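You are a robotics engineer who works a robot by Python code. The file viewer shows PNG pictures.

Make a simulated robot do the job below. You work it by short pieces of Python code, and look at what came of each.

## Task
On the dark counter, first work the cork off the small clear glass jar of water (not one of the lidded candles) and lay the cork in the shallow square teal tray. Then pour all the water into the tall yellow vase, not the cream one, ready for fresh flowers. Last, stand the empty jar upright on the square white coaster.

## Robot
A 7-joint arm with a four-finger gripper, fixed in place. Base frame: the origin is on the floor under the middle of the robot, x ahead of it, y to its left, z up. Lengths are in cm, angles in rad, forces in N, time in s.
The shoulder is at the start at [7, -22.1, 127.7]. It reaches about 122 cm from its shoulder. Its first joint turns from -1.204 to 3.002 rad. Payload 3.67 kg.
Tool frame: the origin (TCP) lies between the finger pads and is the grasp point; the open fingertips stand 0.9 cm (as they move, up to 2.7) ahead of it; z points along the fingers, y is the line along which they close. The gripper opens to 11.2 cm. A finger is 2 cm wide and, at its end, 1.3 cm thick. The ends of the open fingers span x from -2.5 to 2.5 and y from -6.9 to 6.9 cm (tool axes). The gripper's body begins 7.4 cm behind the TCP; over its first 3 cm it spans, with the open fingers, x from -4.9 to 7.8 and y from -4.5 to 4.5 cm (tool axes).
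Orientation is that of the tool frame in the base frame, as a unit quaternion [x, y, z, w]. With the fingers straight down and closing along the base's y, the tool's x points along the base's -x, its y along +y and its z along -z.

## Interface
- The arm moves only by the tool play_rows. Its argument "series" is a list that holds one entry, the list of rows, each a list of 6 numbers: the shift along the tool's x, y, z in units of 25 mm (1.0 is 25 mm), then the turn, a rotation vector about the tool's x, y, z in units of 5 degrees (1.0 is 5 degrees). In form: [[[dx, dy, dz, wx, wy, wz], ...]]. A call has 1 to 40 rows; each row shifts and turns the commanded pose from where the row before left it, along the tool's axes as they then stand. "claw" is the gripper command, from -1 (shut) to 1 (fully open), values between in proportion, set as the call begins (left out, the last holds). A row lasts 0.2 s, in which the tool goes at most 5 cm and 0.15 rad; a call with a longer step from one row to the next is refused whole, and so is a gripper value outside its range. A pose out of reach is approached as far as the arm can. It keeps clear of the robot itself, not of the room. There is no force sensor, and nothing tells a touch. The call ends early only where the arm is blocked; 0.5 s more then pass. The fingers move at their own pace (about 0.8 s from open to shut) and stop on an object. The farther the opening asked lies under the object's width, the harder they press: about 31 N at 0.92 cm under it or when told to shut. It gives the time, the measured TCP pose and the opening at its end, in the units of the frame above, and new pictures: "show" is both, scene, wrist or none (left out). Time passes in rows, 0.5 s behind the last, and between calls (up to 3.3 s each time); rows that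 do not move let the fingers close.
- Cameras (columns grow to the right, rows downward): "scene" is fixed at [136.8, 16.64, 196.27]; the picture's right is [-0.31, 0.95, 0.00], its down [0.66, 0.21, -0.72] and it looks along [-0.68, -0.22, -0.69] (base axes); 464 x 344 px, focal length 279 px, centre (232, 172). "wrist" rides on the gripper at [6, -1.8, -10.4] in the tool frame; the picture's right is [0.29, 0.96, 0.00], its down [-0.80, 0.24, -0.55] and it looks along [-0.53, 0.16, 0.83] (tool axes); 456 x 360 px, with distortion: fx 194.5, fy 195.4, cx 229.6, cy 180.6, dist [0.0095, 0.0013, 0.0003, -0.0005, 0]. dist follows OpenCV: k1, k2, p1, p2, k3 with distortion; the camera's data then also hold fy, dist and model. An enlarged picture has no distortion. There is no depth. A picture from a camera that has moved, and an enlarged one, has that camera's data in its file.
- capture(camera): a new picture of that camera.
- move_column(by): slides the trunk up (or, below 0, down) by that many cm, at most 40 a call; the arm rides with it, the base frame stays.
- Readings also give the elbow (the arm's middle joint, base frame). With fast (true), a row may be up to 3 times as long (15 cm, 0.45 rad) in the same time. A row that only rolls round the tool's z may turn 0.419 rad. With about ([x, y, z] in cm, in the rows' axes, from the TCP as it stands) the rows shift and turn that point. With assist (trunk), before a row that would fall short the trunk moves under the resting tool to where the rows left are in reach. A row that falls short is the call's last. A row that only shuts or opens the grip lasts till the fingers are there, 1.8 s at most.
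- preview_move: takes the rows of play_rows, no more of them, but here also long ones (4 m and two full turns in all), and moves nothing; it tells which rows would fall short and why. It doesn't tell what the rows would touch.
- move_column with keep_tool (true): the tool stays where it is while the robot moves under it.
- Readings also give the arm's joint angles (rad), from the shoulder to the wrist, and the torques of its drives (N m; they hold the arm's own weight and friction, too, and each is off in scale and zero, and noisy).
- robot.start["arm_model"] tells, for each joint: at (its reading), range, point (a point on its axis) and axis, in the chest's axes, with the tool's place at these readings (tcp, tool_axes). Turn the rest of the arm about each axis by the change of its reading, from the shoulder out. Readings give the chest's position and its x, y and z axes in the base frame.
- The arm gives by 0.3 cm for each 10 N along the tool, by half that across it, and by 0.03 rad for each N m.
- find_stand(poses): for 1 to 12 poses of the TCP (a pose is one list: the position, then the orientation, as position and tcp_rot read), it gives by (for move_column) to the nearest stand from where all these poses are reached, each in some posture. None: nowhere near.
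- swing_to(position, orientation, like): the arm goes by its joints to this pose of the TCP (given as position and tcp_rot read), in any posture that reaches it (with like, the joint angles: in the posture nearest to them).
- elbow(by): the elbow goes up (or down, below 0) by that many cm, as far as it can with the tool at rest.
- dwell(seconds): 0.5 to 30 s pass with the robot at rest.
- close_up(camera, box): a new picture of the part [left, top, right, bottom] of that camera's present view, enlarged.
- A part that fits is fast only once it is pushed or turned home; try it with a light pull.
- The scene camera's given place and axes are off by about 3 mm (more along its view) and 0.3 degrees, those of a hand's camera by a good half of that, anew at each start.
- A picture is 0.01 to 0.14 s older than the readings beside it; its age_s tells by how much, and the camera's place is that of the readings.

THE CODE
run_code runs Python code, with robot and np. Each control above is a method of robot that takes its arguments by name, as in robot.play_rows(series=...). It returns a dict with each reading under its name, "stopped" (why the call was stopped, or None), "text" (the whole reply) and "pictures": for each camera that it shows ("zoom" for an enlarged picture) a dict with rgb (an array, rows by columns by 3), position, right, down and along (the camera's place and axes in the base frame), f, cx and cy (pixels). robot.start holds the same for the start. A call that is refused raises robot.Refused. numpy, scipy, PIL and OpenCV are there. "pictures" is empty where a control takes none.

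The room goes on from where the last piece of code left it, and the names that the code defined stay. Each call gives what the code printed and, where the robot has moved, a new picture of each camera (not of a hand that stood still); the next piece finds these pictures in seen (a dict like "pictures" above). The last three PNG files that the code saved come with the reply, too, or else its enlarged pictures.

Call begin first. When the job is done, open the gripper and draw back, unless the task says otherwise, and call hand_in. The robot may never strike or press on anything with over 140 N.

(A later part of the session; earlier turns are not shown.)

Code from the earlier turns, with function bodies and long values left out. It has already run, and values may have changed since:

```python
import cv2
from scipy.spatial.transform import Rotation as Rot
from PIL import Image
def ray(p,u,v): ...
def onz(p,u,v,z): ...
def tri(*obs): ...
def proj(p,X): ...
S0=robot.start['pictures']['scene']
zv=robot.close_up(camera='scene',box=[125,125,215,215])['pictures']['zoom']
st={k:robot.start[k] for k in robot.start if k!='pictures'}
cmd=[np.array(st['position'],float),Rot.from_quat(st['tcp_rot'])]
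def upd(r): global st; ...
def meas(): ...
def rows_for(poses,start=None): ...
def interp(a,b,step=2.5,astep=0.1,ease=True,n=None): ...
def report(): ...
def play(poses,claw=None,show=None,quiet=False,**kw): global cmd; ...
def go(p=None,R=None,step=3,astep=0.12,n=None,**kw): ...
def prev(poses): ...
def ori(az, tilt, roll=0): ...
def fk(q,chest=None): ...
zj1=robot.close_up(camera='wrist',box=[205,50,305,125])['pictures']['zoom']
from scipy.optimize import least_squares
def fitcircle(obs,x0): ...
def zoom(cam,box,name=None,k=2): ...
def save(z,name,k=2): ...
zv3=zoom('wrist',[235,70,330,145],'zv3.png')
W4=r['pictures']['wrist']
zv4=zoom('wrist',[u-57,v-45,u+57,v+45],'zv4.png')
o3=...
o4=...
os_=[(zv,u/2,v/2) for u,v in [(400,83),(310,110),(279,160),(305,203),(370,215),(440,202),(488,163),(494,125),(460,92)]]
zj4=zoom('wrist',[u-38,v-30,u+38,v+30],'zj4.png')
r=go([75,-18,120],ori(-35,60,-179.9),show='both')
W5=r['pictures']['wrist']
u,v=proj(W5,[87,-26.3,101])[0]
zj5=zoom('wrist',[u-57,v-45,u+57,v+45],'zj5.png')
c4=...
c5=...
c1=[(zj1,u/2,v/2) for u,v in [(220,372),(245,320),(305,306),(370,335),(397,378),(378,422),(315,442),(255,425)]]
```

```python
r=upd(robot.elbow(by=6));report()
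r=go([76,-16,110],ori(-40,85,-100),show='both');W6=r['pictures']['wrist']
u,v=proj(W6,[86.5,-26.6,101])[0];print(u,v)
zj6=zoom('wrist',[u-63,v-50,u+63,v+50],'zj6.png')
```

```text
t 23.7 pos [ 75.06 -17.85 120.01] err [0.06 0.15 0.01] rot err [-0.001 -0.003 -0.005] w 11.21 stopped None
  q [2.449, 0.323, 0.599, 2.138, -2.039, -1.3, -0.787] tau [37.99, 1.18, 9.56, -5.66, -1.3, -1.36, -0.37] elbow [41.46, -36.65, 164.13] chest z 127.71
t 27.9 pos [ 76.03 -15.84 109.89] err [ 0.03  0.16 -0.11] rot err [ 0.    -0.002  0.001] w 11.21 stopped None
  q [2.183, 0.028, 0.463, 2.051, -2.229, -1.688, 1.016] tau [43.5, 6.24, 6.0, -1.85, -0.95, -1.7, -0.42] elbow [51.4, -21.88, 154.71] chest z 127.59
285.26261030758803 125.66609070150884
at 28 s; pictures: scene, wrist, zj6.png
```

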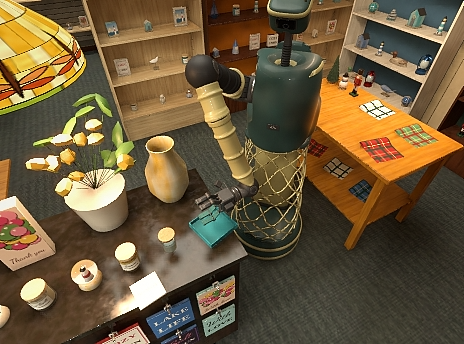

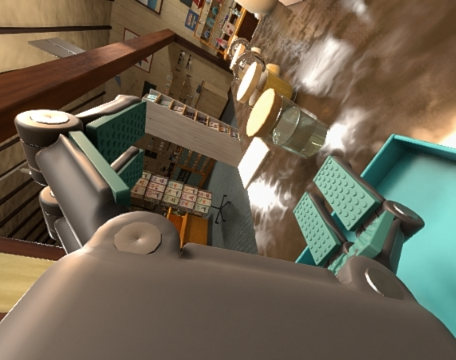

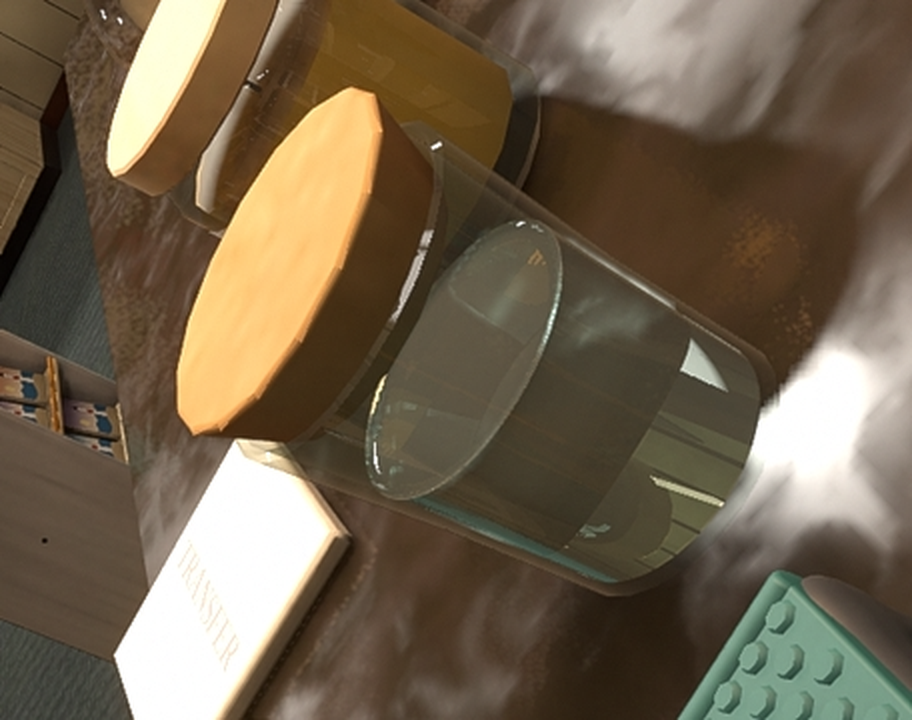

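```python
c6=[(zj6,u/2,v/2) for u,v in [(352,87),(375,93),(384,133),(374,191),(343,264),(302,337),(259,397),(221,430),(193,435),(178,410),(178,362),(200,295),(232,222),(272,156),(315,108)]]
x,f=fitcircle(c4+c5+c6,[87,-26,104,3]);print(x,np.abs(f).max())
JC=x[:2].copy()
def fit_zr(obs,c,z0,r0):
    s=least_squares(lambda x:[np.linalg.norm(onz(p,u,v,x[0])[:2]-c)-x[1] for p,u,v in obs],[z0,r0]);return s.x,np.abs(s.fun).max()
wat=[(zj6,u/2,v/2) for u,v in [(525,220),(555,238),(562,285),(545,355),(495,435),(440,485),(400,499),(372,475),(368,430)]]
print('water',fit_zr(wat,JC,101,2.8))
rim=[(zj6,u/2,v/2) for u,v in [(412,122),(435,133),(445,170),(435,240),(403,315),(355,390),(300,447),(262,460),(240,448)]]
print('rim',fit_zr(rim,JC,103.5,3.1))
base=[(zj6,u/2,v/2) for u,v in [(770,368),(773,400),(755,470),(715,535),(665,582),(625,596)]]+[(zj5,u/2,v/2) for u,v in [(332,490),(355,540),(400,568),(450,578),(500,565)]]+[(zj4,u/2,v/2) for u,v in [(500,628),(570,647),(640,632),(692,585),(705,535)]]
print('base',fit_zr(base,JC,95.5,3.1))
def overlay(z,circs,name,k=2,pts=()):
    im=np.array(Image.fromarray(z['rgb']).resize((z['rgb'].shape[1]*k,z['rgb'].shape[0]*k),Image.LANCZOS))
    a=np.linspace(0,2*np.pi,50)
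    for (cx,cy,cz,r_) in circs:
        P=proj(z,np.c_[cx+r_*np.cos(a),cy+r_*np.sin(a),cz+0*a])*k
        for q in P: cv2.circle(im,(int(q[0]),int(q[1])),1,(255,0,0),-1)
    for X in pts:
        q=proj(z,X)[0]*k;cv2.drawMarker(im,(int(q[0]),int(q[1])),(0,0,255),cv2.MARKER_CROSS,12,1)
    Image.fromarray(im).save(name)
overlay(zj6,[(*JC,105.15,3.21),(*JC,103.5,3.15),(*JC,95.5,3.15)],'o.png')
```

```text
[ 86.491 -26.564 105.145   3.213] 0.13576678600560976
water (array([100.994,   2.73 ]), np.float64(0.10157303511657201))
rim (array([103.834,   3.153]), np.float64(0.09937009291419985))
base (array([96.132,  2.838]), np.float64(0.12581600039810548))
at 28 s; pictures: o.png
```

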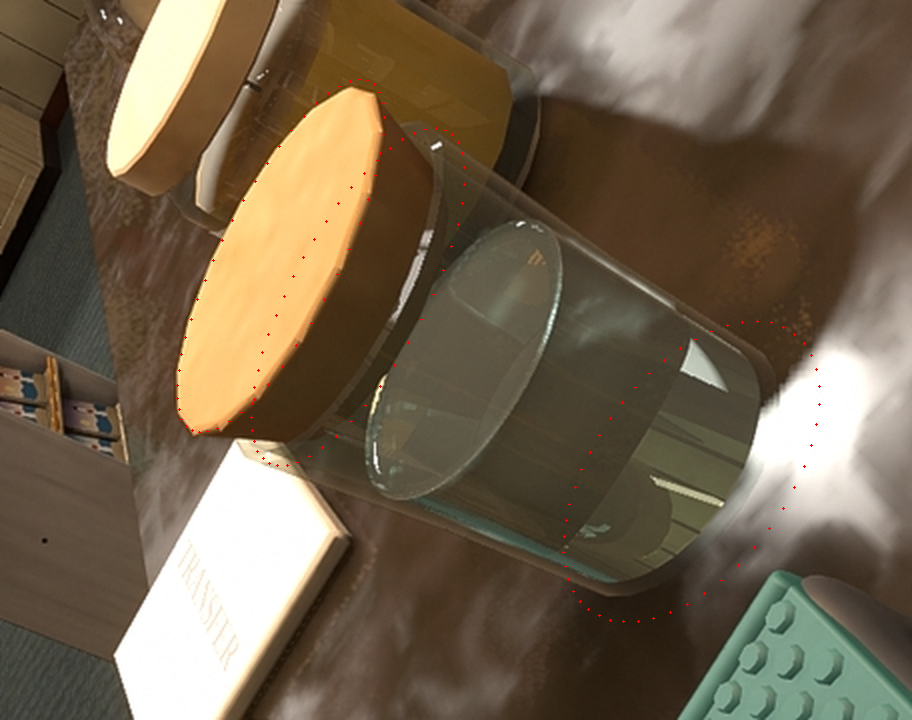

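```python
RC=ori(41,0,0)
go([78,-16,116],ori(-40,55,-90))
r=go([80,-18,113],RC,show='both');W7=r['pictures']['wrist']
u,v=proj(W7,[86.5,-26.6,103])[0];print(u,v)
zj7=zoom('wrist',[u-57,v-45,u+57,v+45],'zj7.png')
def claw_for(w): return float(np.clip(2*w/11.2-1,-1,1))
def grip(w,n=4,**kw): return play([(cmd[0],cmd[1])]*n,claw=claw_for(w),**kw)
r=grip(6.3,show='both');W8=r['pictures']['wrist']
zf8=zoom('wrist',[110,70,350,260],'zf8.png')
u,v=proj(S0,cmd[0])[0]
zs8=zoom('scene',[u-40,v-35,u+40,v+25],'zs8.png')
```

```text
t 29.7 pos [ 78.12 -15.84 116.07] err [0.12 0.16 0.07] rot err [ 0.003 -0.007  0.003] w 11.21 stopped None
  q [2.325, 0.309, 0.665, 2.011, -1.955, -1.326, 0.756] tau [42.09, 0.94, 10.9, -5.23, -1.24, -1.25, -0.33] elbow [45.65, -35.7, 160.07] chest z 127.7
t 32.7 pos [ 80.16 -17.88 113.04] err [0.16 0.12 0.04] rot err [-0.002 -0.005 -0.001] w 11.21 stopped None
  q [2.117, 0.602, 0.916, 1.642, -1.133, -1.248, 0.106] tau [46.42, -4.73, 16.74, -3.83, -0.2, -0.28, -0.41] elbow [45.98, -49.17, 148.83] chest z 127.69
122.77398044945694 79.68933308509106
t 34.0 pos [ 79.98 -17.9  113.09] err [-0.02  0.1   0.09] rot err [-0.    -0.004 -0.001] w 6.3 stopped None
  q [2.119, 0.602, 0.916, 1.644, -1.131, -1.248, 0.106] tau [47.18, -4.7, 16.87, -3.68, -0.28, -0.22, -0.41] elbow [46.27, -49.35, 148.99] chest z 127.69
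at 34 s; pictures: scene, wrist, zj7.png, zf8.png, zs8.png
```

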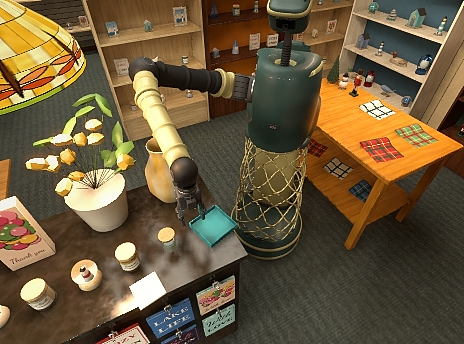

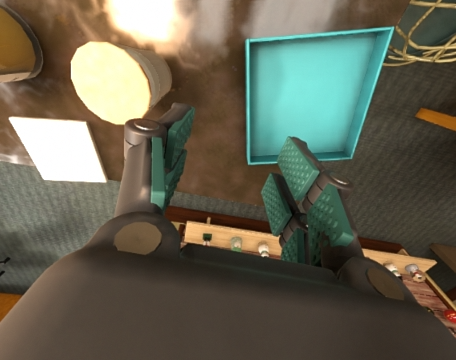

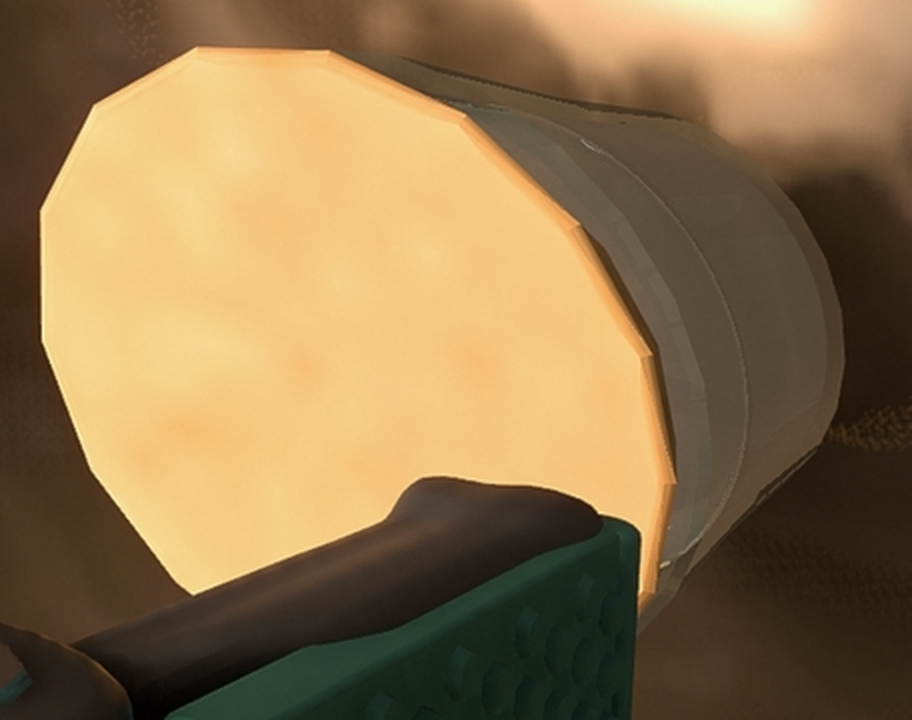

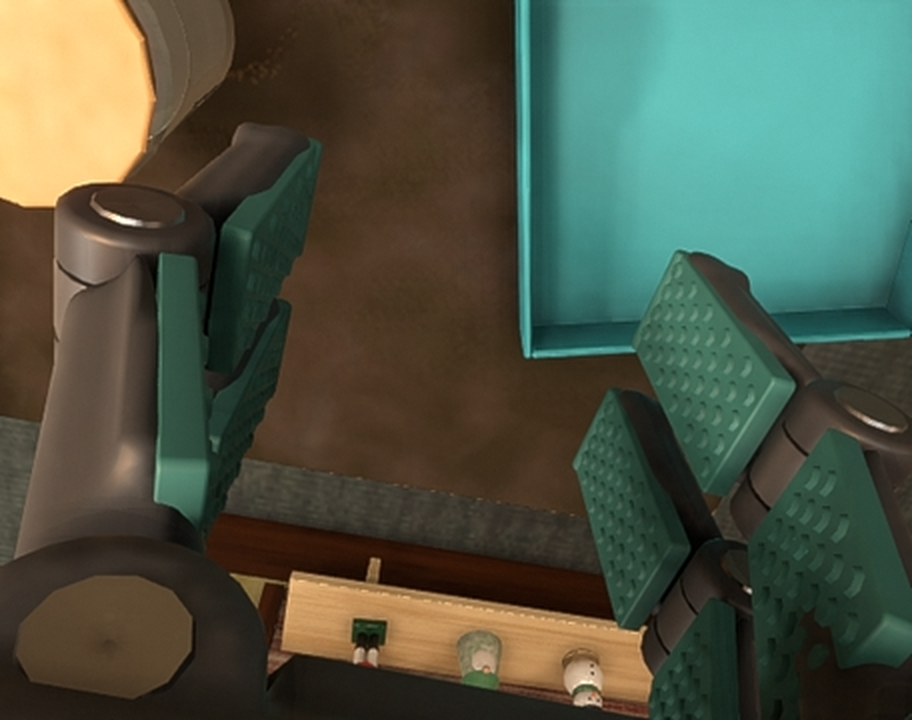

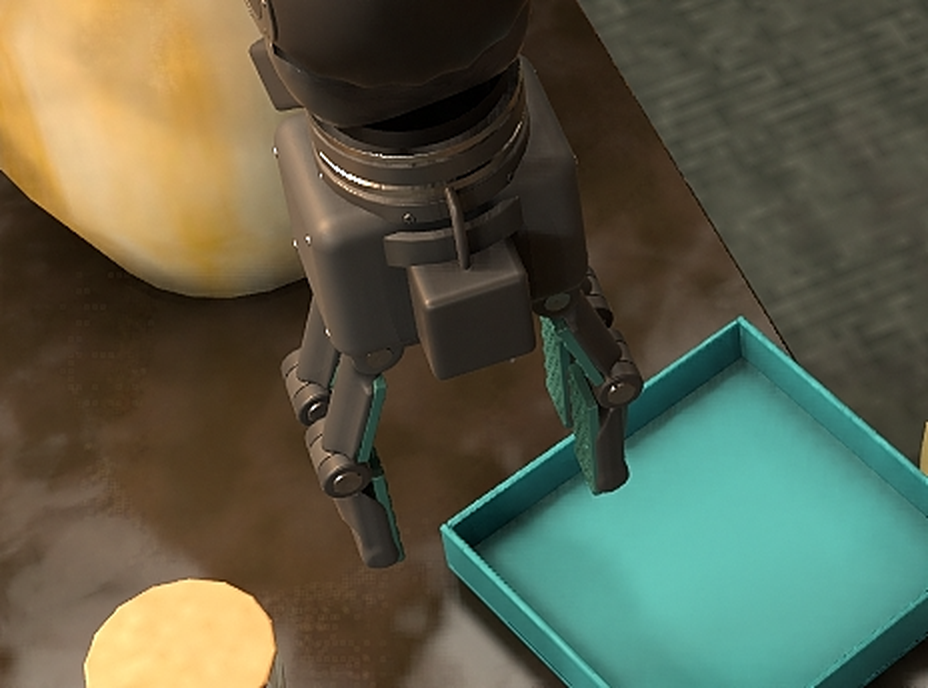

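```python
def tool_ray(p,u,v,pose=None):
    P,R=pose or meas();o,d=ray(p,u,v);return R.inv().apply(o-P),R.inv().apply(d)
def tool_on(p,u,v,ax,val,pose=None):
    o,d=tool_ray(p,u,v,pose);return o+d*(val-o[ax])/d[ax]
for (u,v),xx,yy in [((681,252),2.5,3.15),((634,343),.5,3.15),((610,392),-.5,3.15),((574,465),-2.5,3.15),((320,143),2.5,-3.15),((303,252),.5,-3.15),((290,305),-.5,-3.15),((783,382),2.5,3.15),((706,492),.5,3.15)]:
    print(tool_on(zf8,u/2,v/2,0,xx),tool_on(zf8,u/2,v/2,1,yy))
c7=[(zj7,u/2,v/2) for u,v in [(197,47),(329,50),(467,115),(581,226),(654,354),(677,484),(656,594),(94,105),(41,210),(42,341),(90,468)]]
x,f=fitcircle(c4+c5+c6+c7,[87,-26,104,3]);print(x,np.abs(f).max())
print(least_squares(lambda x:[np.linalg.norm(onz(p,u,v,x[2])[:2]-x[:2])-3.213 for p,u,v in c7],[86.5,-26.6,105]).x)
print('tray',[onz(W8,u,v,97.7) for u,v in [(247,40),(393,28),(352,158),(248,163)]])
```

```text
[2.5   3.422 2.274] [2.679 3.15  1.622]
[0.5   3.462 2.476] [0.82  3.15  1.722]
[-0.5    3.326  2.151] [-0.28   3.15   1.726]
[-2.5    3.387  2.316] [-2.117  3.15   1.743]
[ 2.5   -3.091  2.264] [ 2.334 -3.15   2.869]
[ 0.5   -3.038  2.435] [-0.017 -3.15   3.648]
[-0.5   -3.066  2.239] [-0.949 -3.15   3.115]
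[ 2.5    3.617 -2.154] [ 2.795  3.15  -2.855]
[ 0.5    3.59  -2.044] [ 0.941  3.15  -2.716]
[ 86.516 -26.535 105.143   3.201] 0.2037818481439202
[ 86.592 -26.321 105.294]
tray [array([ 74.666, -22.981,  97.7  ]), array([ 61.459, -15.7  ,  97.7  ]), array([68.544, -2.526, 97.7  ]), array([81.859, -9.951, 97.7  ])]
at 34 s; pictures: none, as the robot has not moved
```

```python
grip(8.2,n=2,quiet=True)
r=upd(robot.elbow(by=8));report()
r=go([86.5,-26.5,110],RC,step=2,show='both');W9=r['pictures']['wrist']
zf9=zoom('wrist',[130,50,350,224],'zf9.png')
u,v=proj(S0,[86.5,-26.5,104])[0]
zs9=zoom('scene',[u-40,v-35,u+40,v+25],'zs9.png')
```

```text
t 36.1 pos [ 79.98 -17.95 113.04] err [-0.02  0.05  0.04] rot err [ 0.001 -0.004 -0.002] w 8.26 stopped None
  q [2.292, 0.443, 0.606, 1.644, -0.869, -1.047, -0.033] tau [46.09, -4.27, 13.34, -6.7, -0.31, -0.25, -0.35] elbow [44.86, -42.66, 156.83] chest z 127.77
t 38.4 pos [ 86.52 -26.43 110.04] err [0.02 0.07 0.04] rot err [ 0.001 -0.004 -0.002] w 8.26 stopped None
  q [2.192, 0.492, 0.585, 1.452, -0.873, -1.087, -0.209] tau [49.46, -5.08, 12.75, -6.56, -0.35, -0.11, -0.38] elbow [46.76, -44.86, 152.45] chest z 127.66
at 38 s; pictures: scene, wrist, zf9.png, zs9.png
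```

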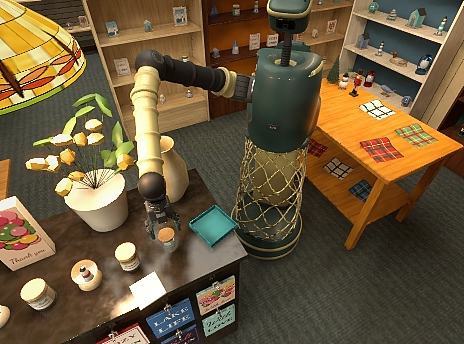

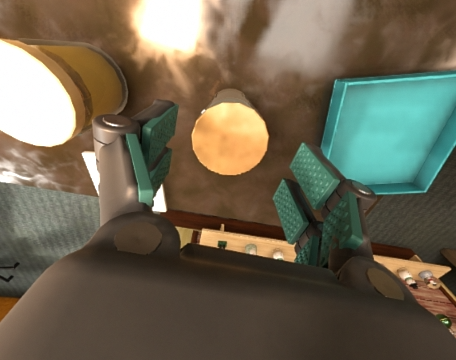

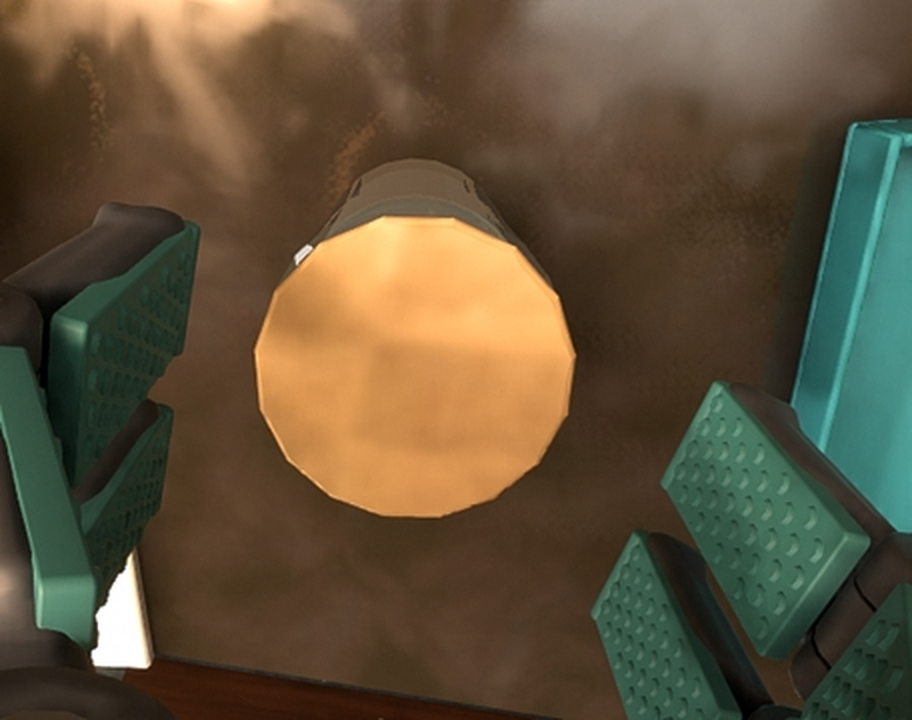

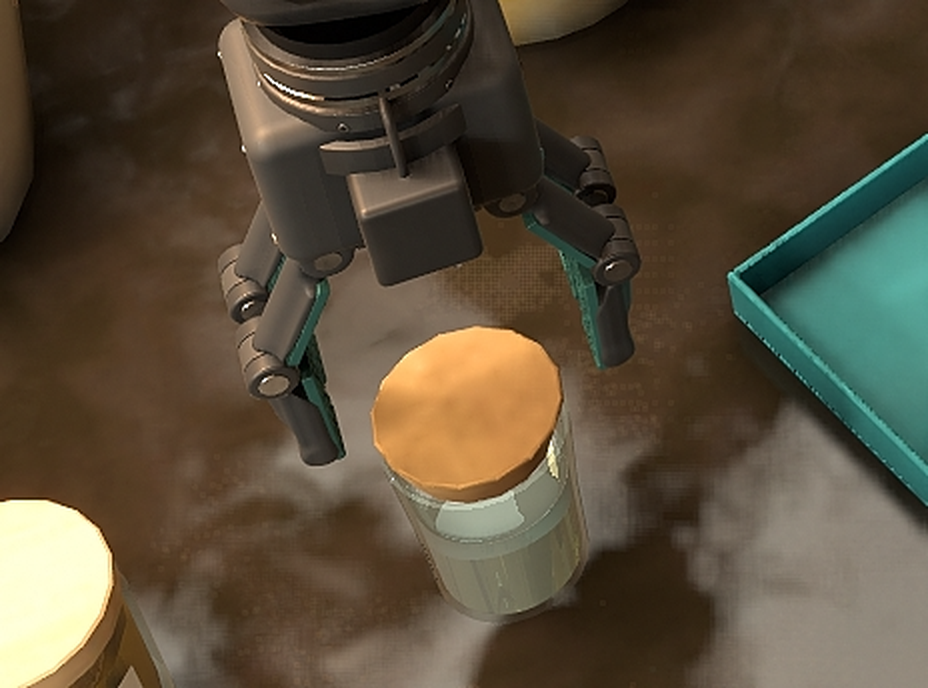

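```python
c9=[(zf9,u/2,v/2) for u,v in [(384,216),(454,217),(518,247),(561,296),(576,356),(568,414),(540,465),(497,500),(443,517),(384,516),(329,498),(285,461),(258,409),(255,349),(274,291),(319,243)]]
s=least_squares(lambda x:[np.linalg.norm(onz(p,u,v,x[2])[:2]-x[:2])-3.21 for p,u,v in c9],[86.5,-26.6,105]);print(s.x,np.abs(s.fun).max())
P,R=meas();print('in tool',R.inv().apply(s.x-P))
r=upd(robot.elbow(by=8));report()
FL=[np.array(a) for a in [(81.9,-38.5,134.5),(67.9,-53.5,145),(73.1,-45.1,131.9)]]
VC=np.array([59.8,-39.7,125.7])
def segd(a,b,x):
    t=np.clip((x-a)@(b-a)/((b-a)@(b-a)),0,1);return np.linalg.norm(a+t*(b-a)-x)
def clear():
    pts,t,_=fk(st['joint angles']);a=np.linspace(0,6.28,16)
    print('  forearm axis to flowers',[round(segd(pts[3],pts[5],f),1) for f in FL],'to vase rim',round(min(segd(pts[3],pts[5],VC+5.8*np.array([np.cos(k),np.sin(k),0])) for k in a),1))
clear()
zfl=zoom('scene',[90,120,190,200],'zfl.png')
```

```text
[ 86.521 -26.401 105.423] 0.03314590839491327
in tool [-0.002  0.028  4.617]
t 40.1 pos [ 86.42 -26.45 110.12] err [-0.08  0.05  0.12] rot err [ 0.001 -0.004 -0.002] w 8.26 stopped None
  q [2.318, 0.157, 0.106, 1.452, -0.243, -0.881, -0.6] tau [49.27, -1.66, 3.75, -9.89, -0.35, -0.2, -0.35] elbow [47.02, -29.93, 159.87] chest z 127.63
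  forearm axis to flowers [np.float64(11.6), np.float64(25.3), np.float64(19.5)] to vase rim 20.1
at 40 s; pictures: scene, wrist, zfl.png
```

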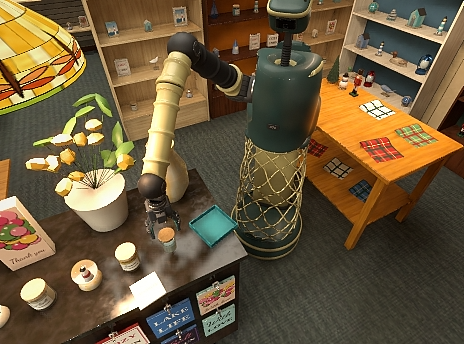

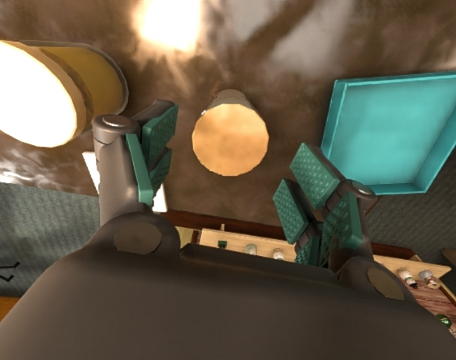

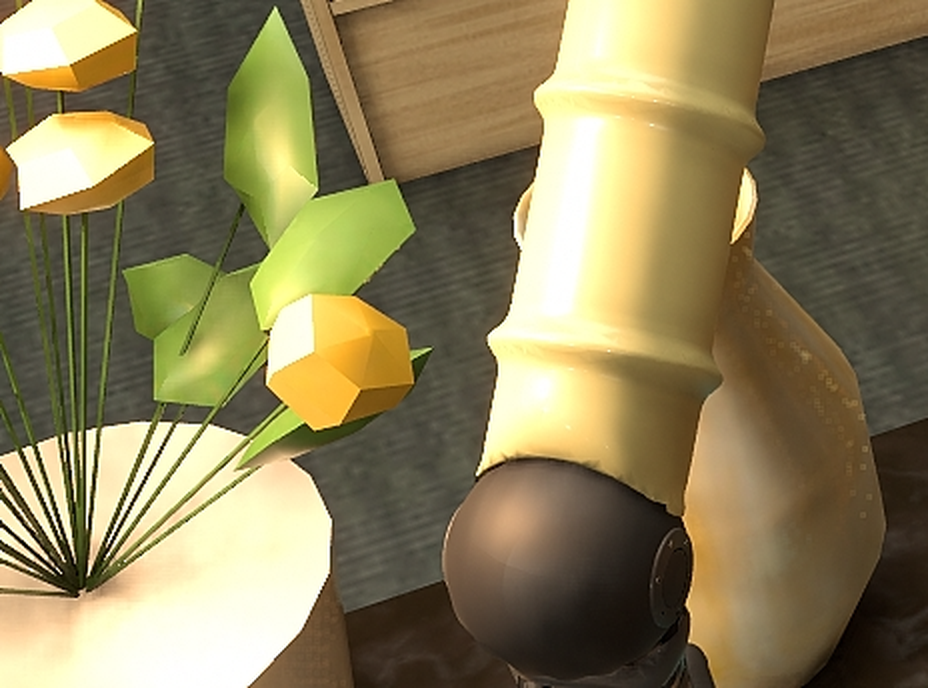

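```python
go([86.52,-26.48,106.5],RC,step=1,quiet=True)
r=grip(6.9,n=3,show='both');W10=r['pictures']['wrist'];clear()
zf10=zoom('wrist',[140,80,340,238],'zf10.png')
u,v=proj(S0,[86.5,-26.5,101])[0];JB=[u-32,v-26,u+32,v+22]
zs10=zoom('scene',JB,'zs10.png')
```

```text
t 42.5 pos [ 86.6  -26.36 106.51] err [0.08 0.12 0.01] rot err [ 0.001 -0.004 -0.002] w 6.9 stopped None
  q [2.272, 0.157, 0.106, 1.452, -0.248, -0.836, -0.597] tau [50.53, -1.36, 3.04, -10.01, -0.3, -0.2, -0.4] elbow [48.58, -29.92, 158.29] chest z 127.59
  forearm axis to flowers [np.float64(11.6), np.float64(25.2), np.float64(18.5)] to vase rim 18.0
at 43 s; pictures: scene, wrist, zf10.png, zs10.png
```

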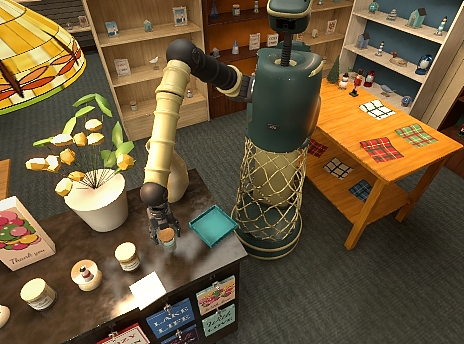

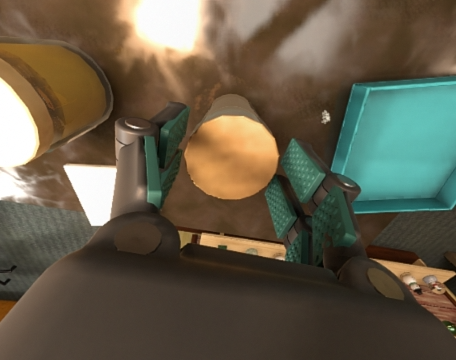

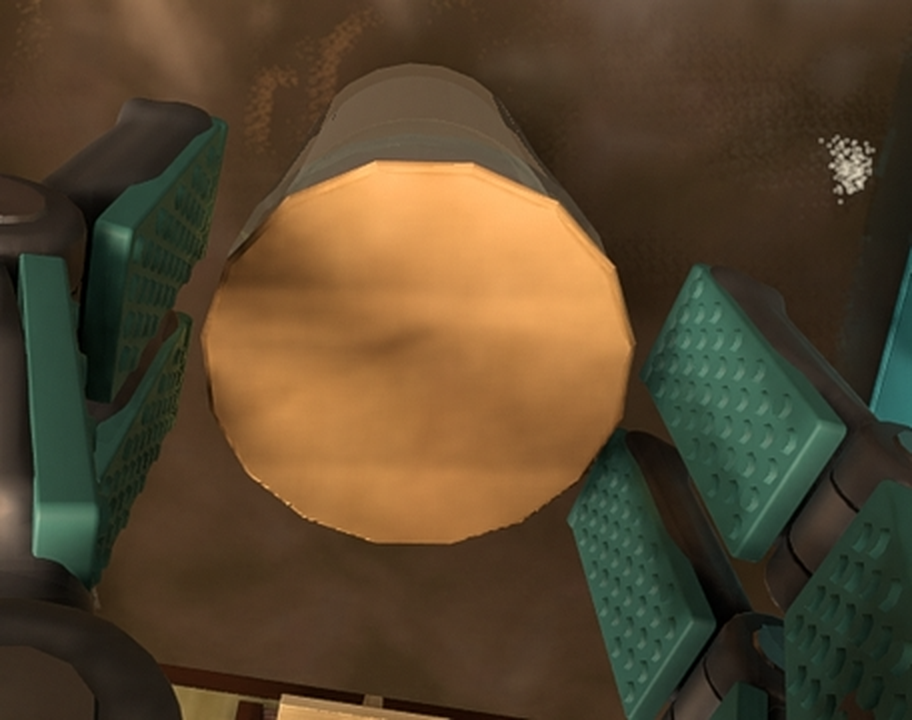

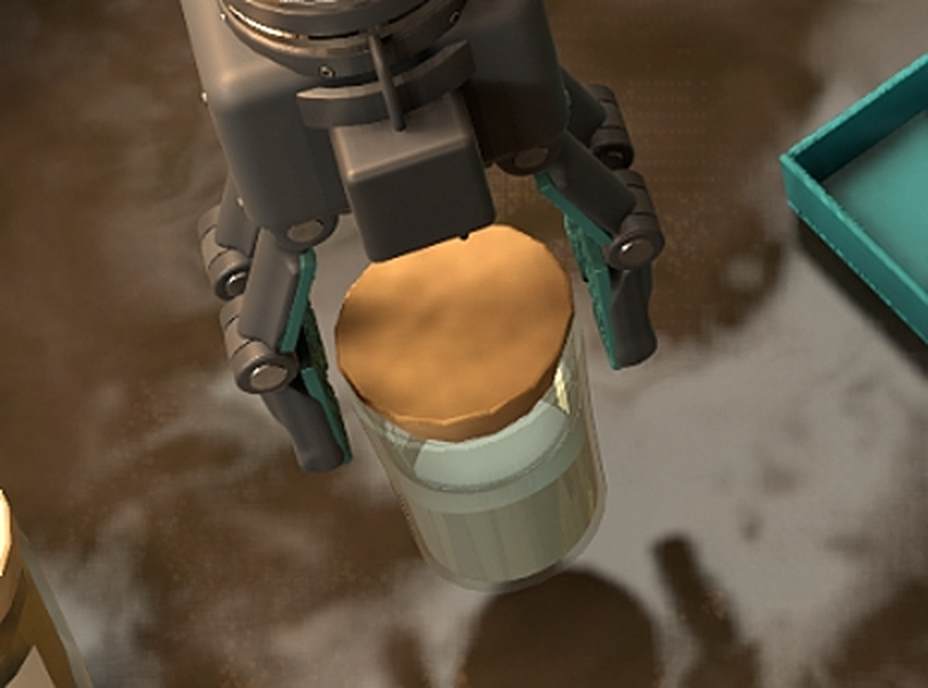

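```python
c10=[(zf10,u/2,v/2) for u,v in [(376,160),(470,163),(558,202),(616,268),(635,346),(624,419),(586,480),(525,522),(452,543),(374,542),(303,518),(245,472),(210,407),(202,337),(225,263),(288,197)]]
x,f=fitcircle(c9+c10,[87,-26,104,3]);print(x,np.abs(f).max())
s=least_squares(lambda x:[np.linalg.norm(onz(p,u,v,x[2])[:2]-x[:2])-3.21 for p,u,v in c10],[86.5,-26.6,105]);print(s.x,np.abs(s.fun).max())
P,R=meas();print('in tool',R.inv().apply(s.x-P))
r=grip(5.7,n=5,show='both');W11=r['pictures']['wrist']
zf11=zoom('wrist',[140,80,340,238],'zf11.png')
zs11=zoom('scene',JB,'zs11.png')
```

```text
[ 86.594 -26.324 105.183   3.258] 0.0599600334962882
[ 86.568 -26.407 105.345] 0.042402401312369165
in tool [ 0.059 -0.013  1.165]
t 43.9 pos [ 86.59 -26.32 106.58] err [0.07 0.16 0.08] rot err [-0.    -0.004 -0.002] w 6.12 stopped None
  q [2.274, 0.155, 0.106, 1.452, -0.246, -0.836, -0.597] tau [48.84, -2.21, 3.38, -8.7, -0.11, -0.32, -0.37] elbow [48.79, -30.07, 158.13] chest z 127.59
at 44 s; pictures: scene, wrist, zf11.png, zs11.png
```

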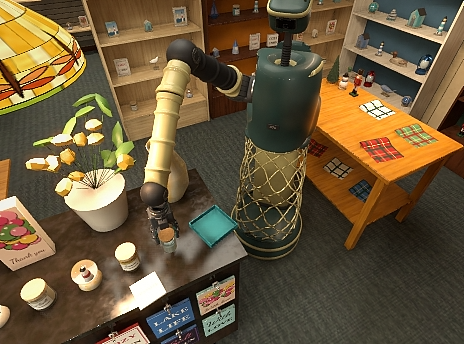

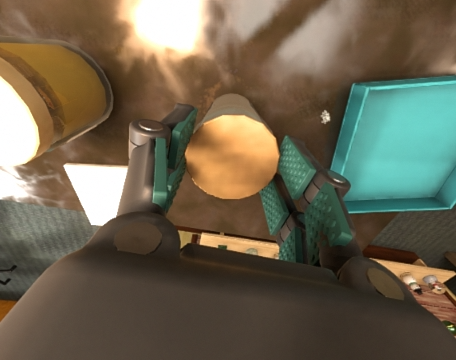

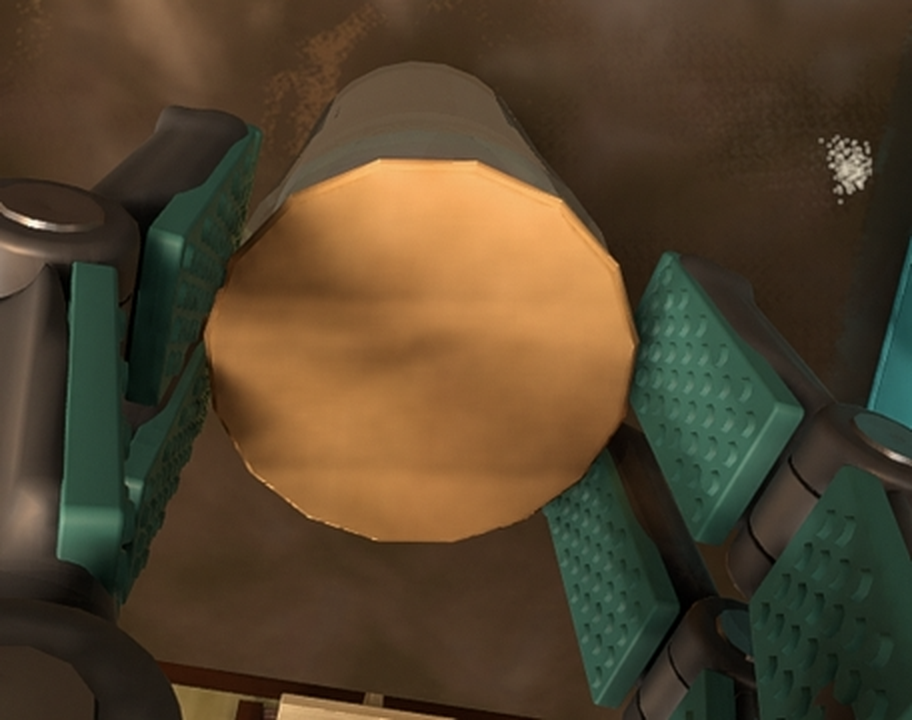

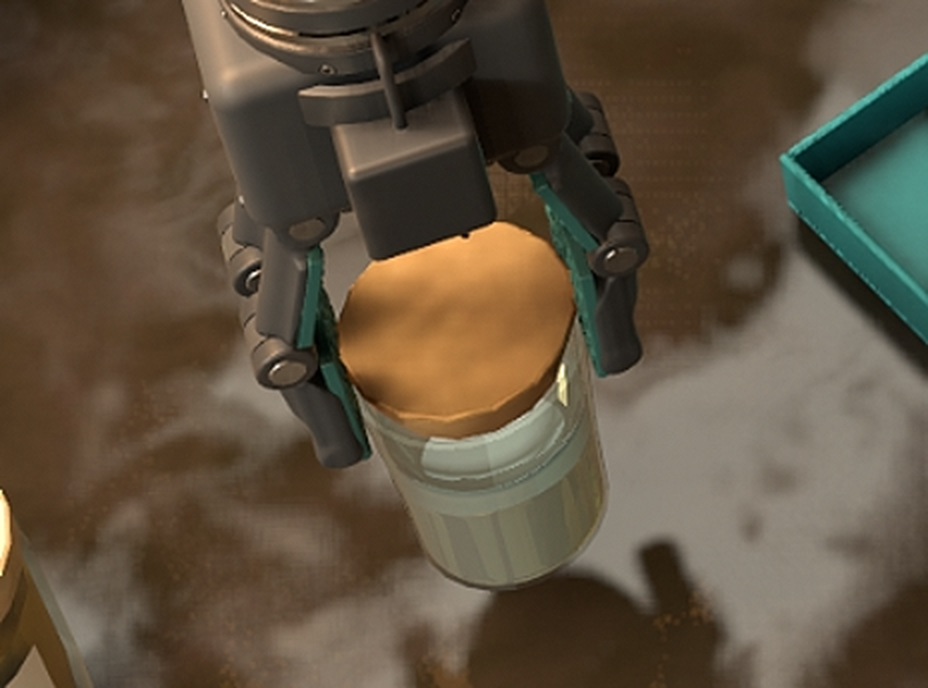

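```python
p0=cmd[0].copy()
ps=[(p0+[0,0,0.6*(i+1)/10],RC*Rot.from_euler('z',8*np.sin(2*np.pi*(i+1)/10),degrees=True)) for i in range(10)]
r=play(ps,show='both');W12=r['pictures']['wrist']
zf12=zoom('wrist',[140,80,340,238],'zf12.png')
zs12=zoom('scene',JB,'zs12.png')
```

```text
t 46.2 pos [ 86.64 -26.2  107.17] err [0.12 0.28 0.07] rot err [ 0.003 -0.001 -0.001] w 6.12 stopped None
  q [2.281, 0.157, 0.108, 1.452, -0.244, -0.848, -0.599] tau [50.71, -1.68, 2.7, -9.89, -0.35, -0.17, -0.55] elbow [48.17, -29.87, 158.32] chest z 127.59
at 46 s; pictures: scene, wrist, zf12.png, zs12.png
```

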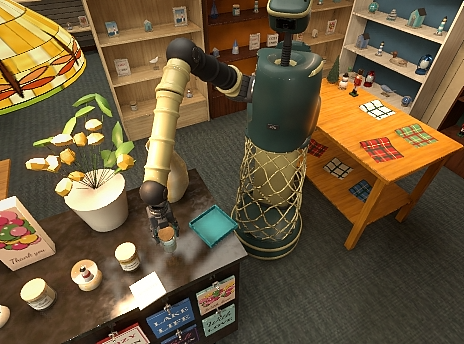

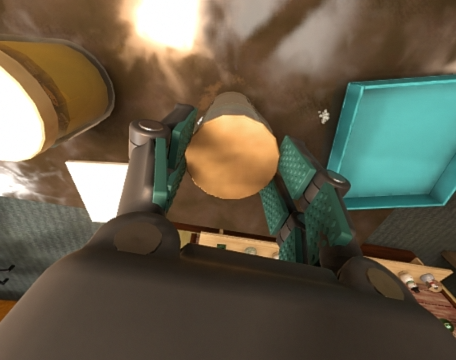

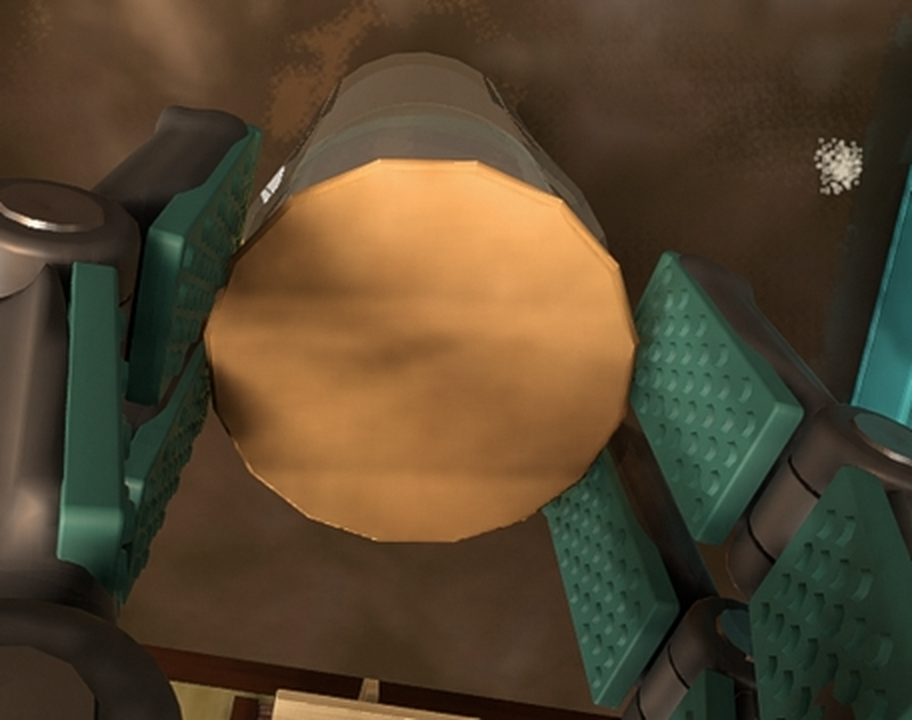

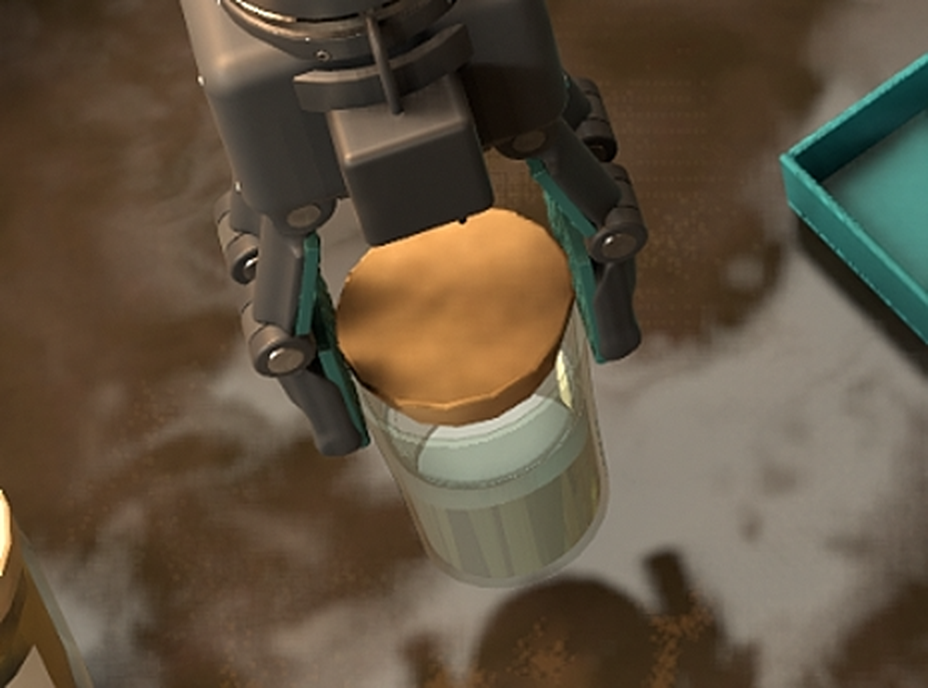

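```python
r=go(p0+[0,0,2.2],RC,n=8,show='both')
zf13=zoom('wrist',[140,70,340,228],'zf13.png')
zs13=zoom('scene',JB,'zs13.png')
```

```text
t 48.1 pos [ 86.62 -26.47 108.81] err [0.1  0.01 0.11] rot err [ 0.003 -0.001 -0.001] w 6.12 stopped None
  q [2.3, 0.159, 0.108, 1.45, -0.243, -0.869, -0.6] tau [49.88, -0.84, 3.22, -10.37, -0.25, -0.28, -0.34] elbow [47.69, -30.24, 159.2] chest z 127.59
at 48 s; pictures: scene, wrist, zf13.png, zs13.png
```

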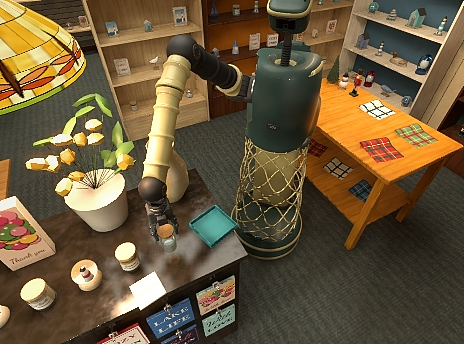

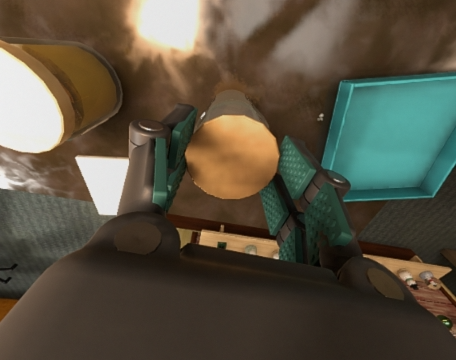

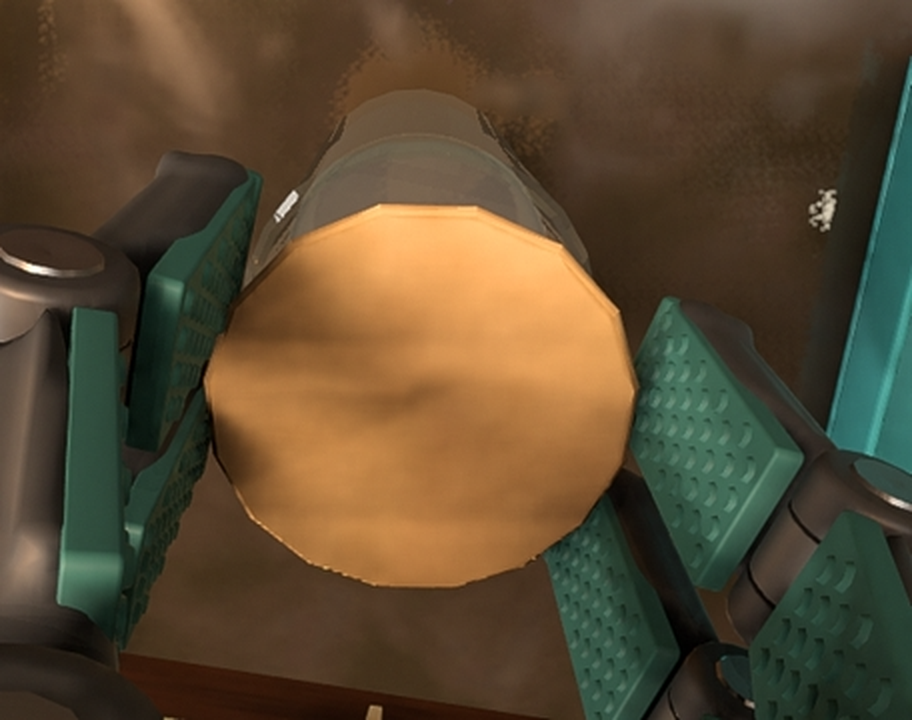

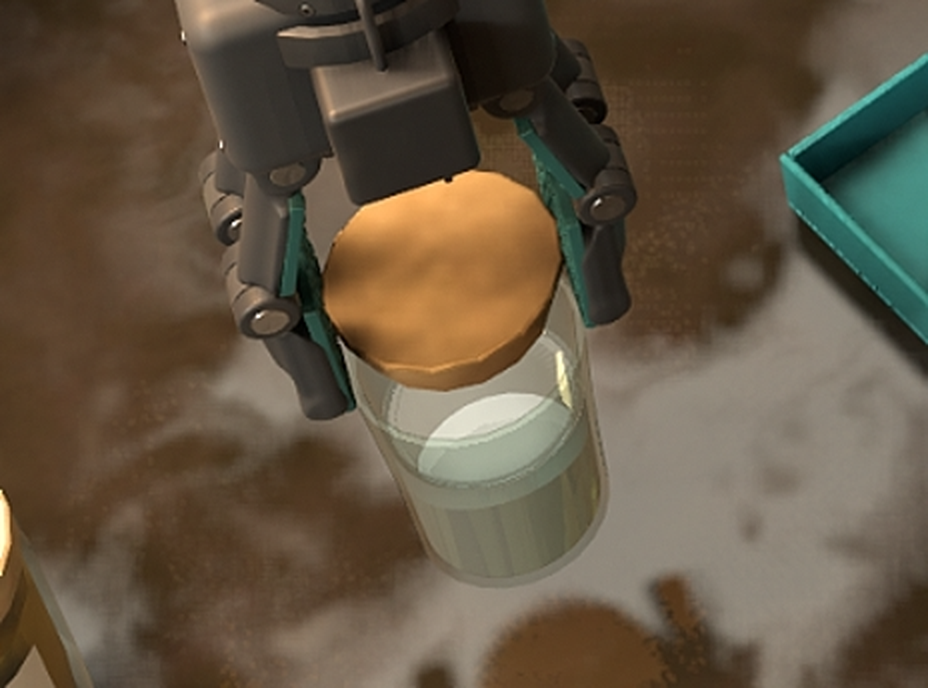

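```python
go(p0+[0,0,4.5],RC,n=4,quiet=True)
r=go([71.6,-12.8,110],RC,step=2,show='both');W14=r['pictures']['wrist']
zt14=zoom('wrist',[130,30,340,196],'zt14.png')
# cork bottom seen through glass earlier
cb=[(zj6,u/2,v/2) for u,v in [(441,255),(425,305),(392,362)]]
for rr in (2.65,2.75,2.85):
    print(rr,least_squares(lambda x:[np.linalg.norm(onz(p,u,v,x[0])[:2]-JC)-rr for p,u,v in cb],[103.4]).x)
overlay(zf8,[],'zf8.png')
u,v=proj(S0,[71.6,-12.8,103])[0];TB=[u-36,v-28,u+36,v+26]
zs14=zoom('scene',TB,'zs14.png')
```

```text
t 52.9 pos [ 71.74 -12.58 109.95] err [ 0.14  0.22 -0.05] rot err [ 0.003 -0.001 -0.001] w 6.12 stopped None
  q [2.515, 0.002, 0.19, 1.864, -0.18, -0.667, -0.417] tau [41.18, 5.76, 1.59, -8.42, -0.38, -0.29, -0.38] elbow [40.5, -21.65, 167.82] chest z 127.59
2.65 [103.344]
2.75 [103.393]
2.85 [103.442]
at 53 s; pictures: scene, wrist, zt14.png, zf8.png, zs14.png
```

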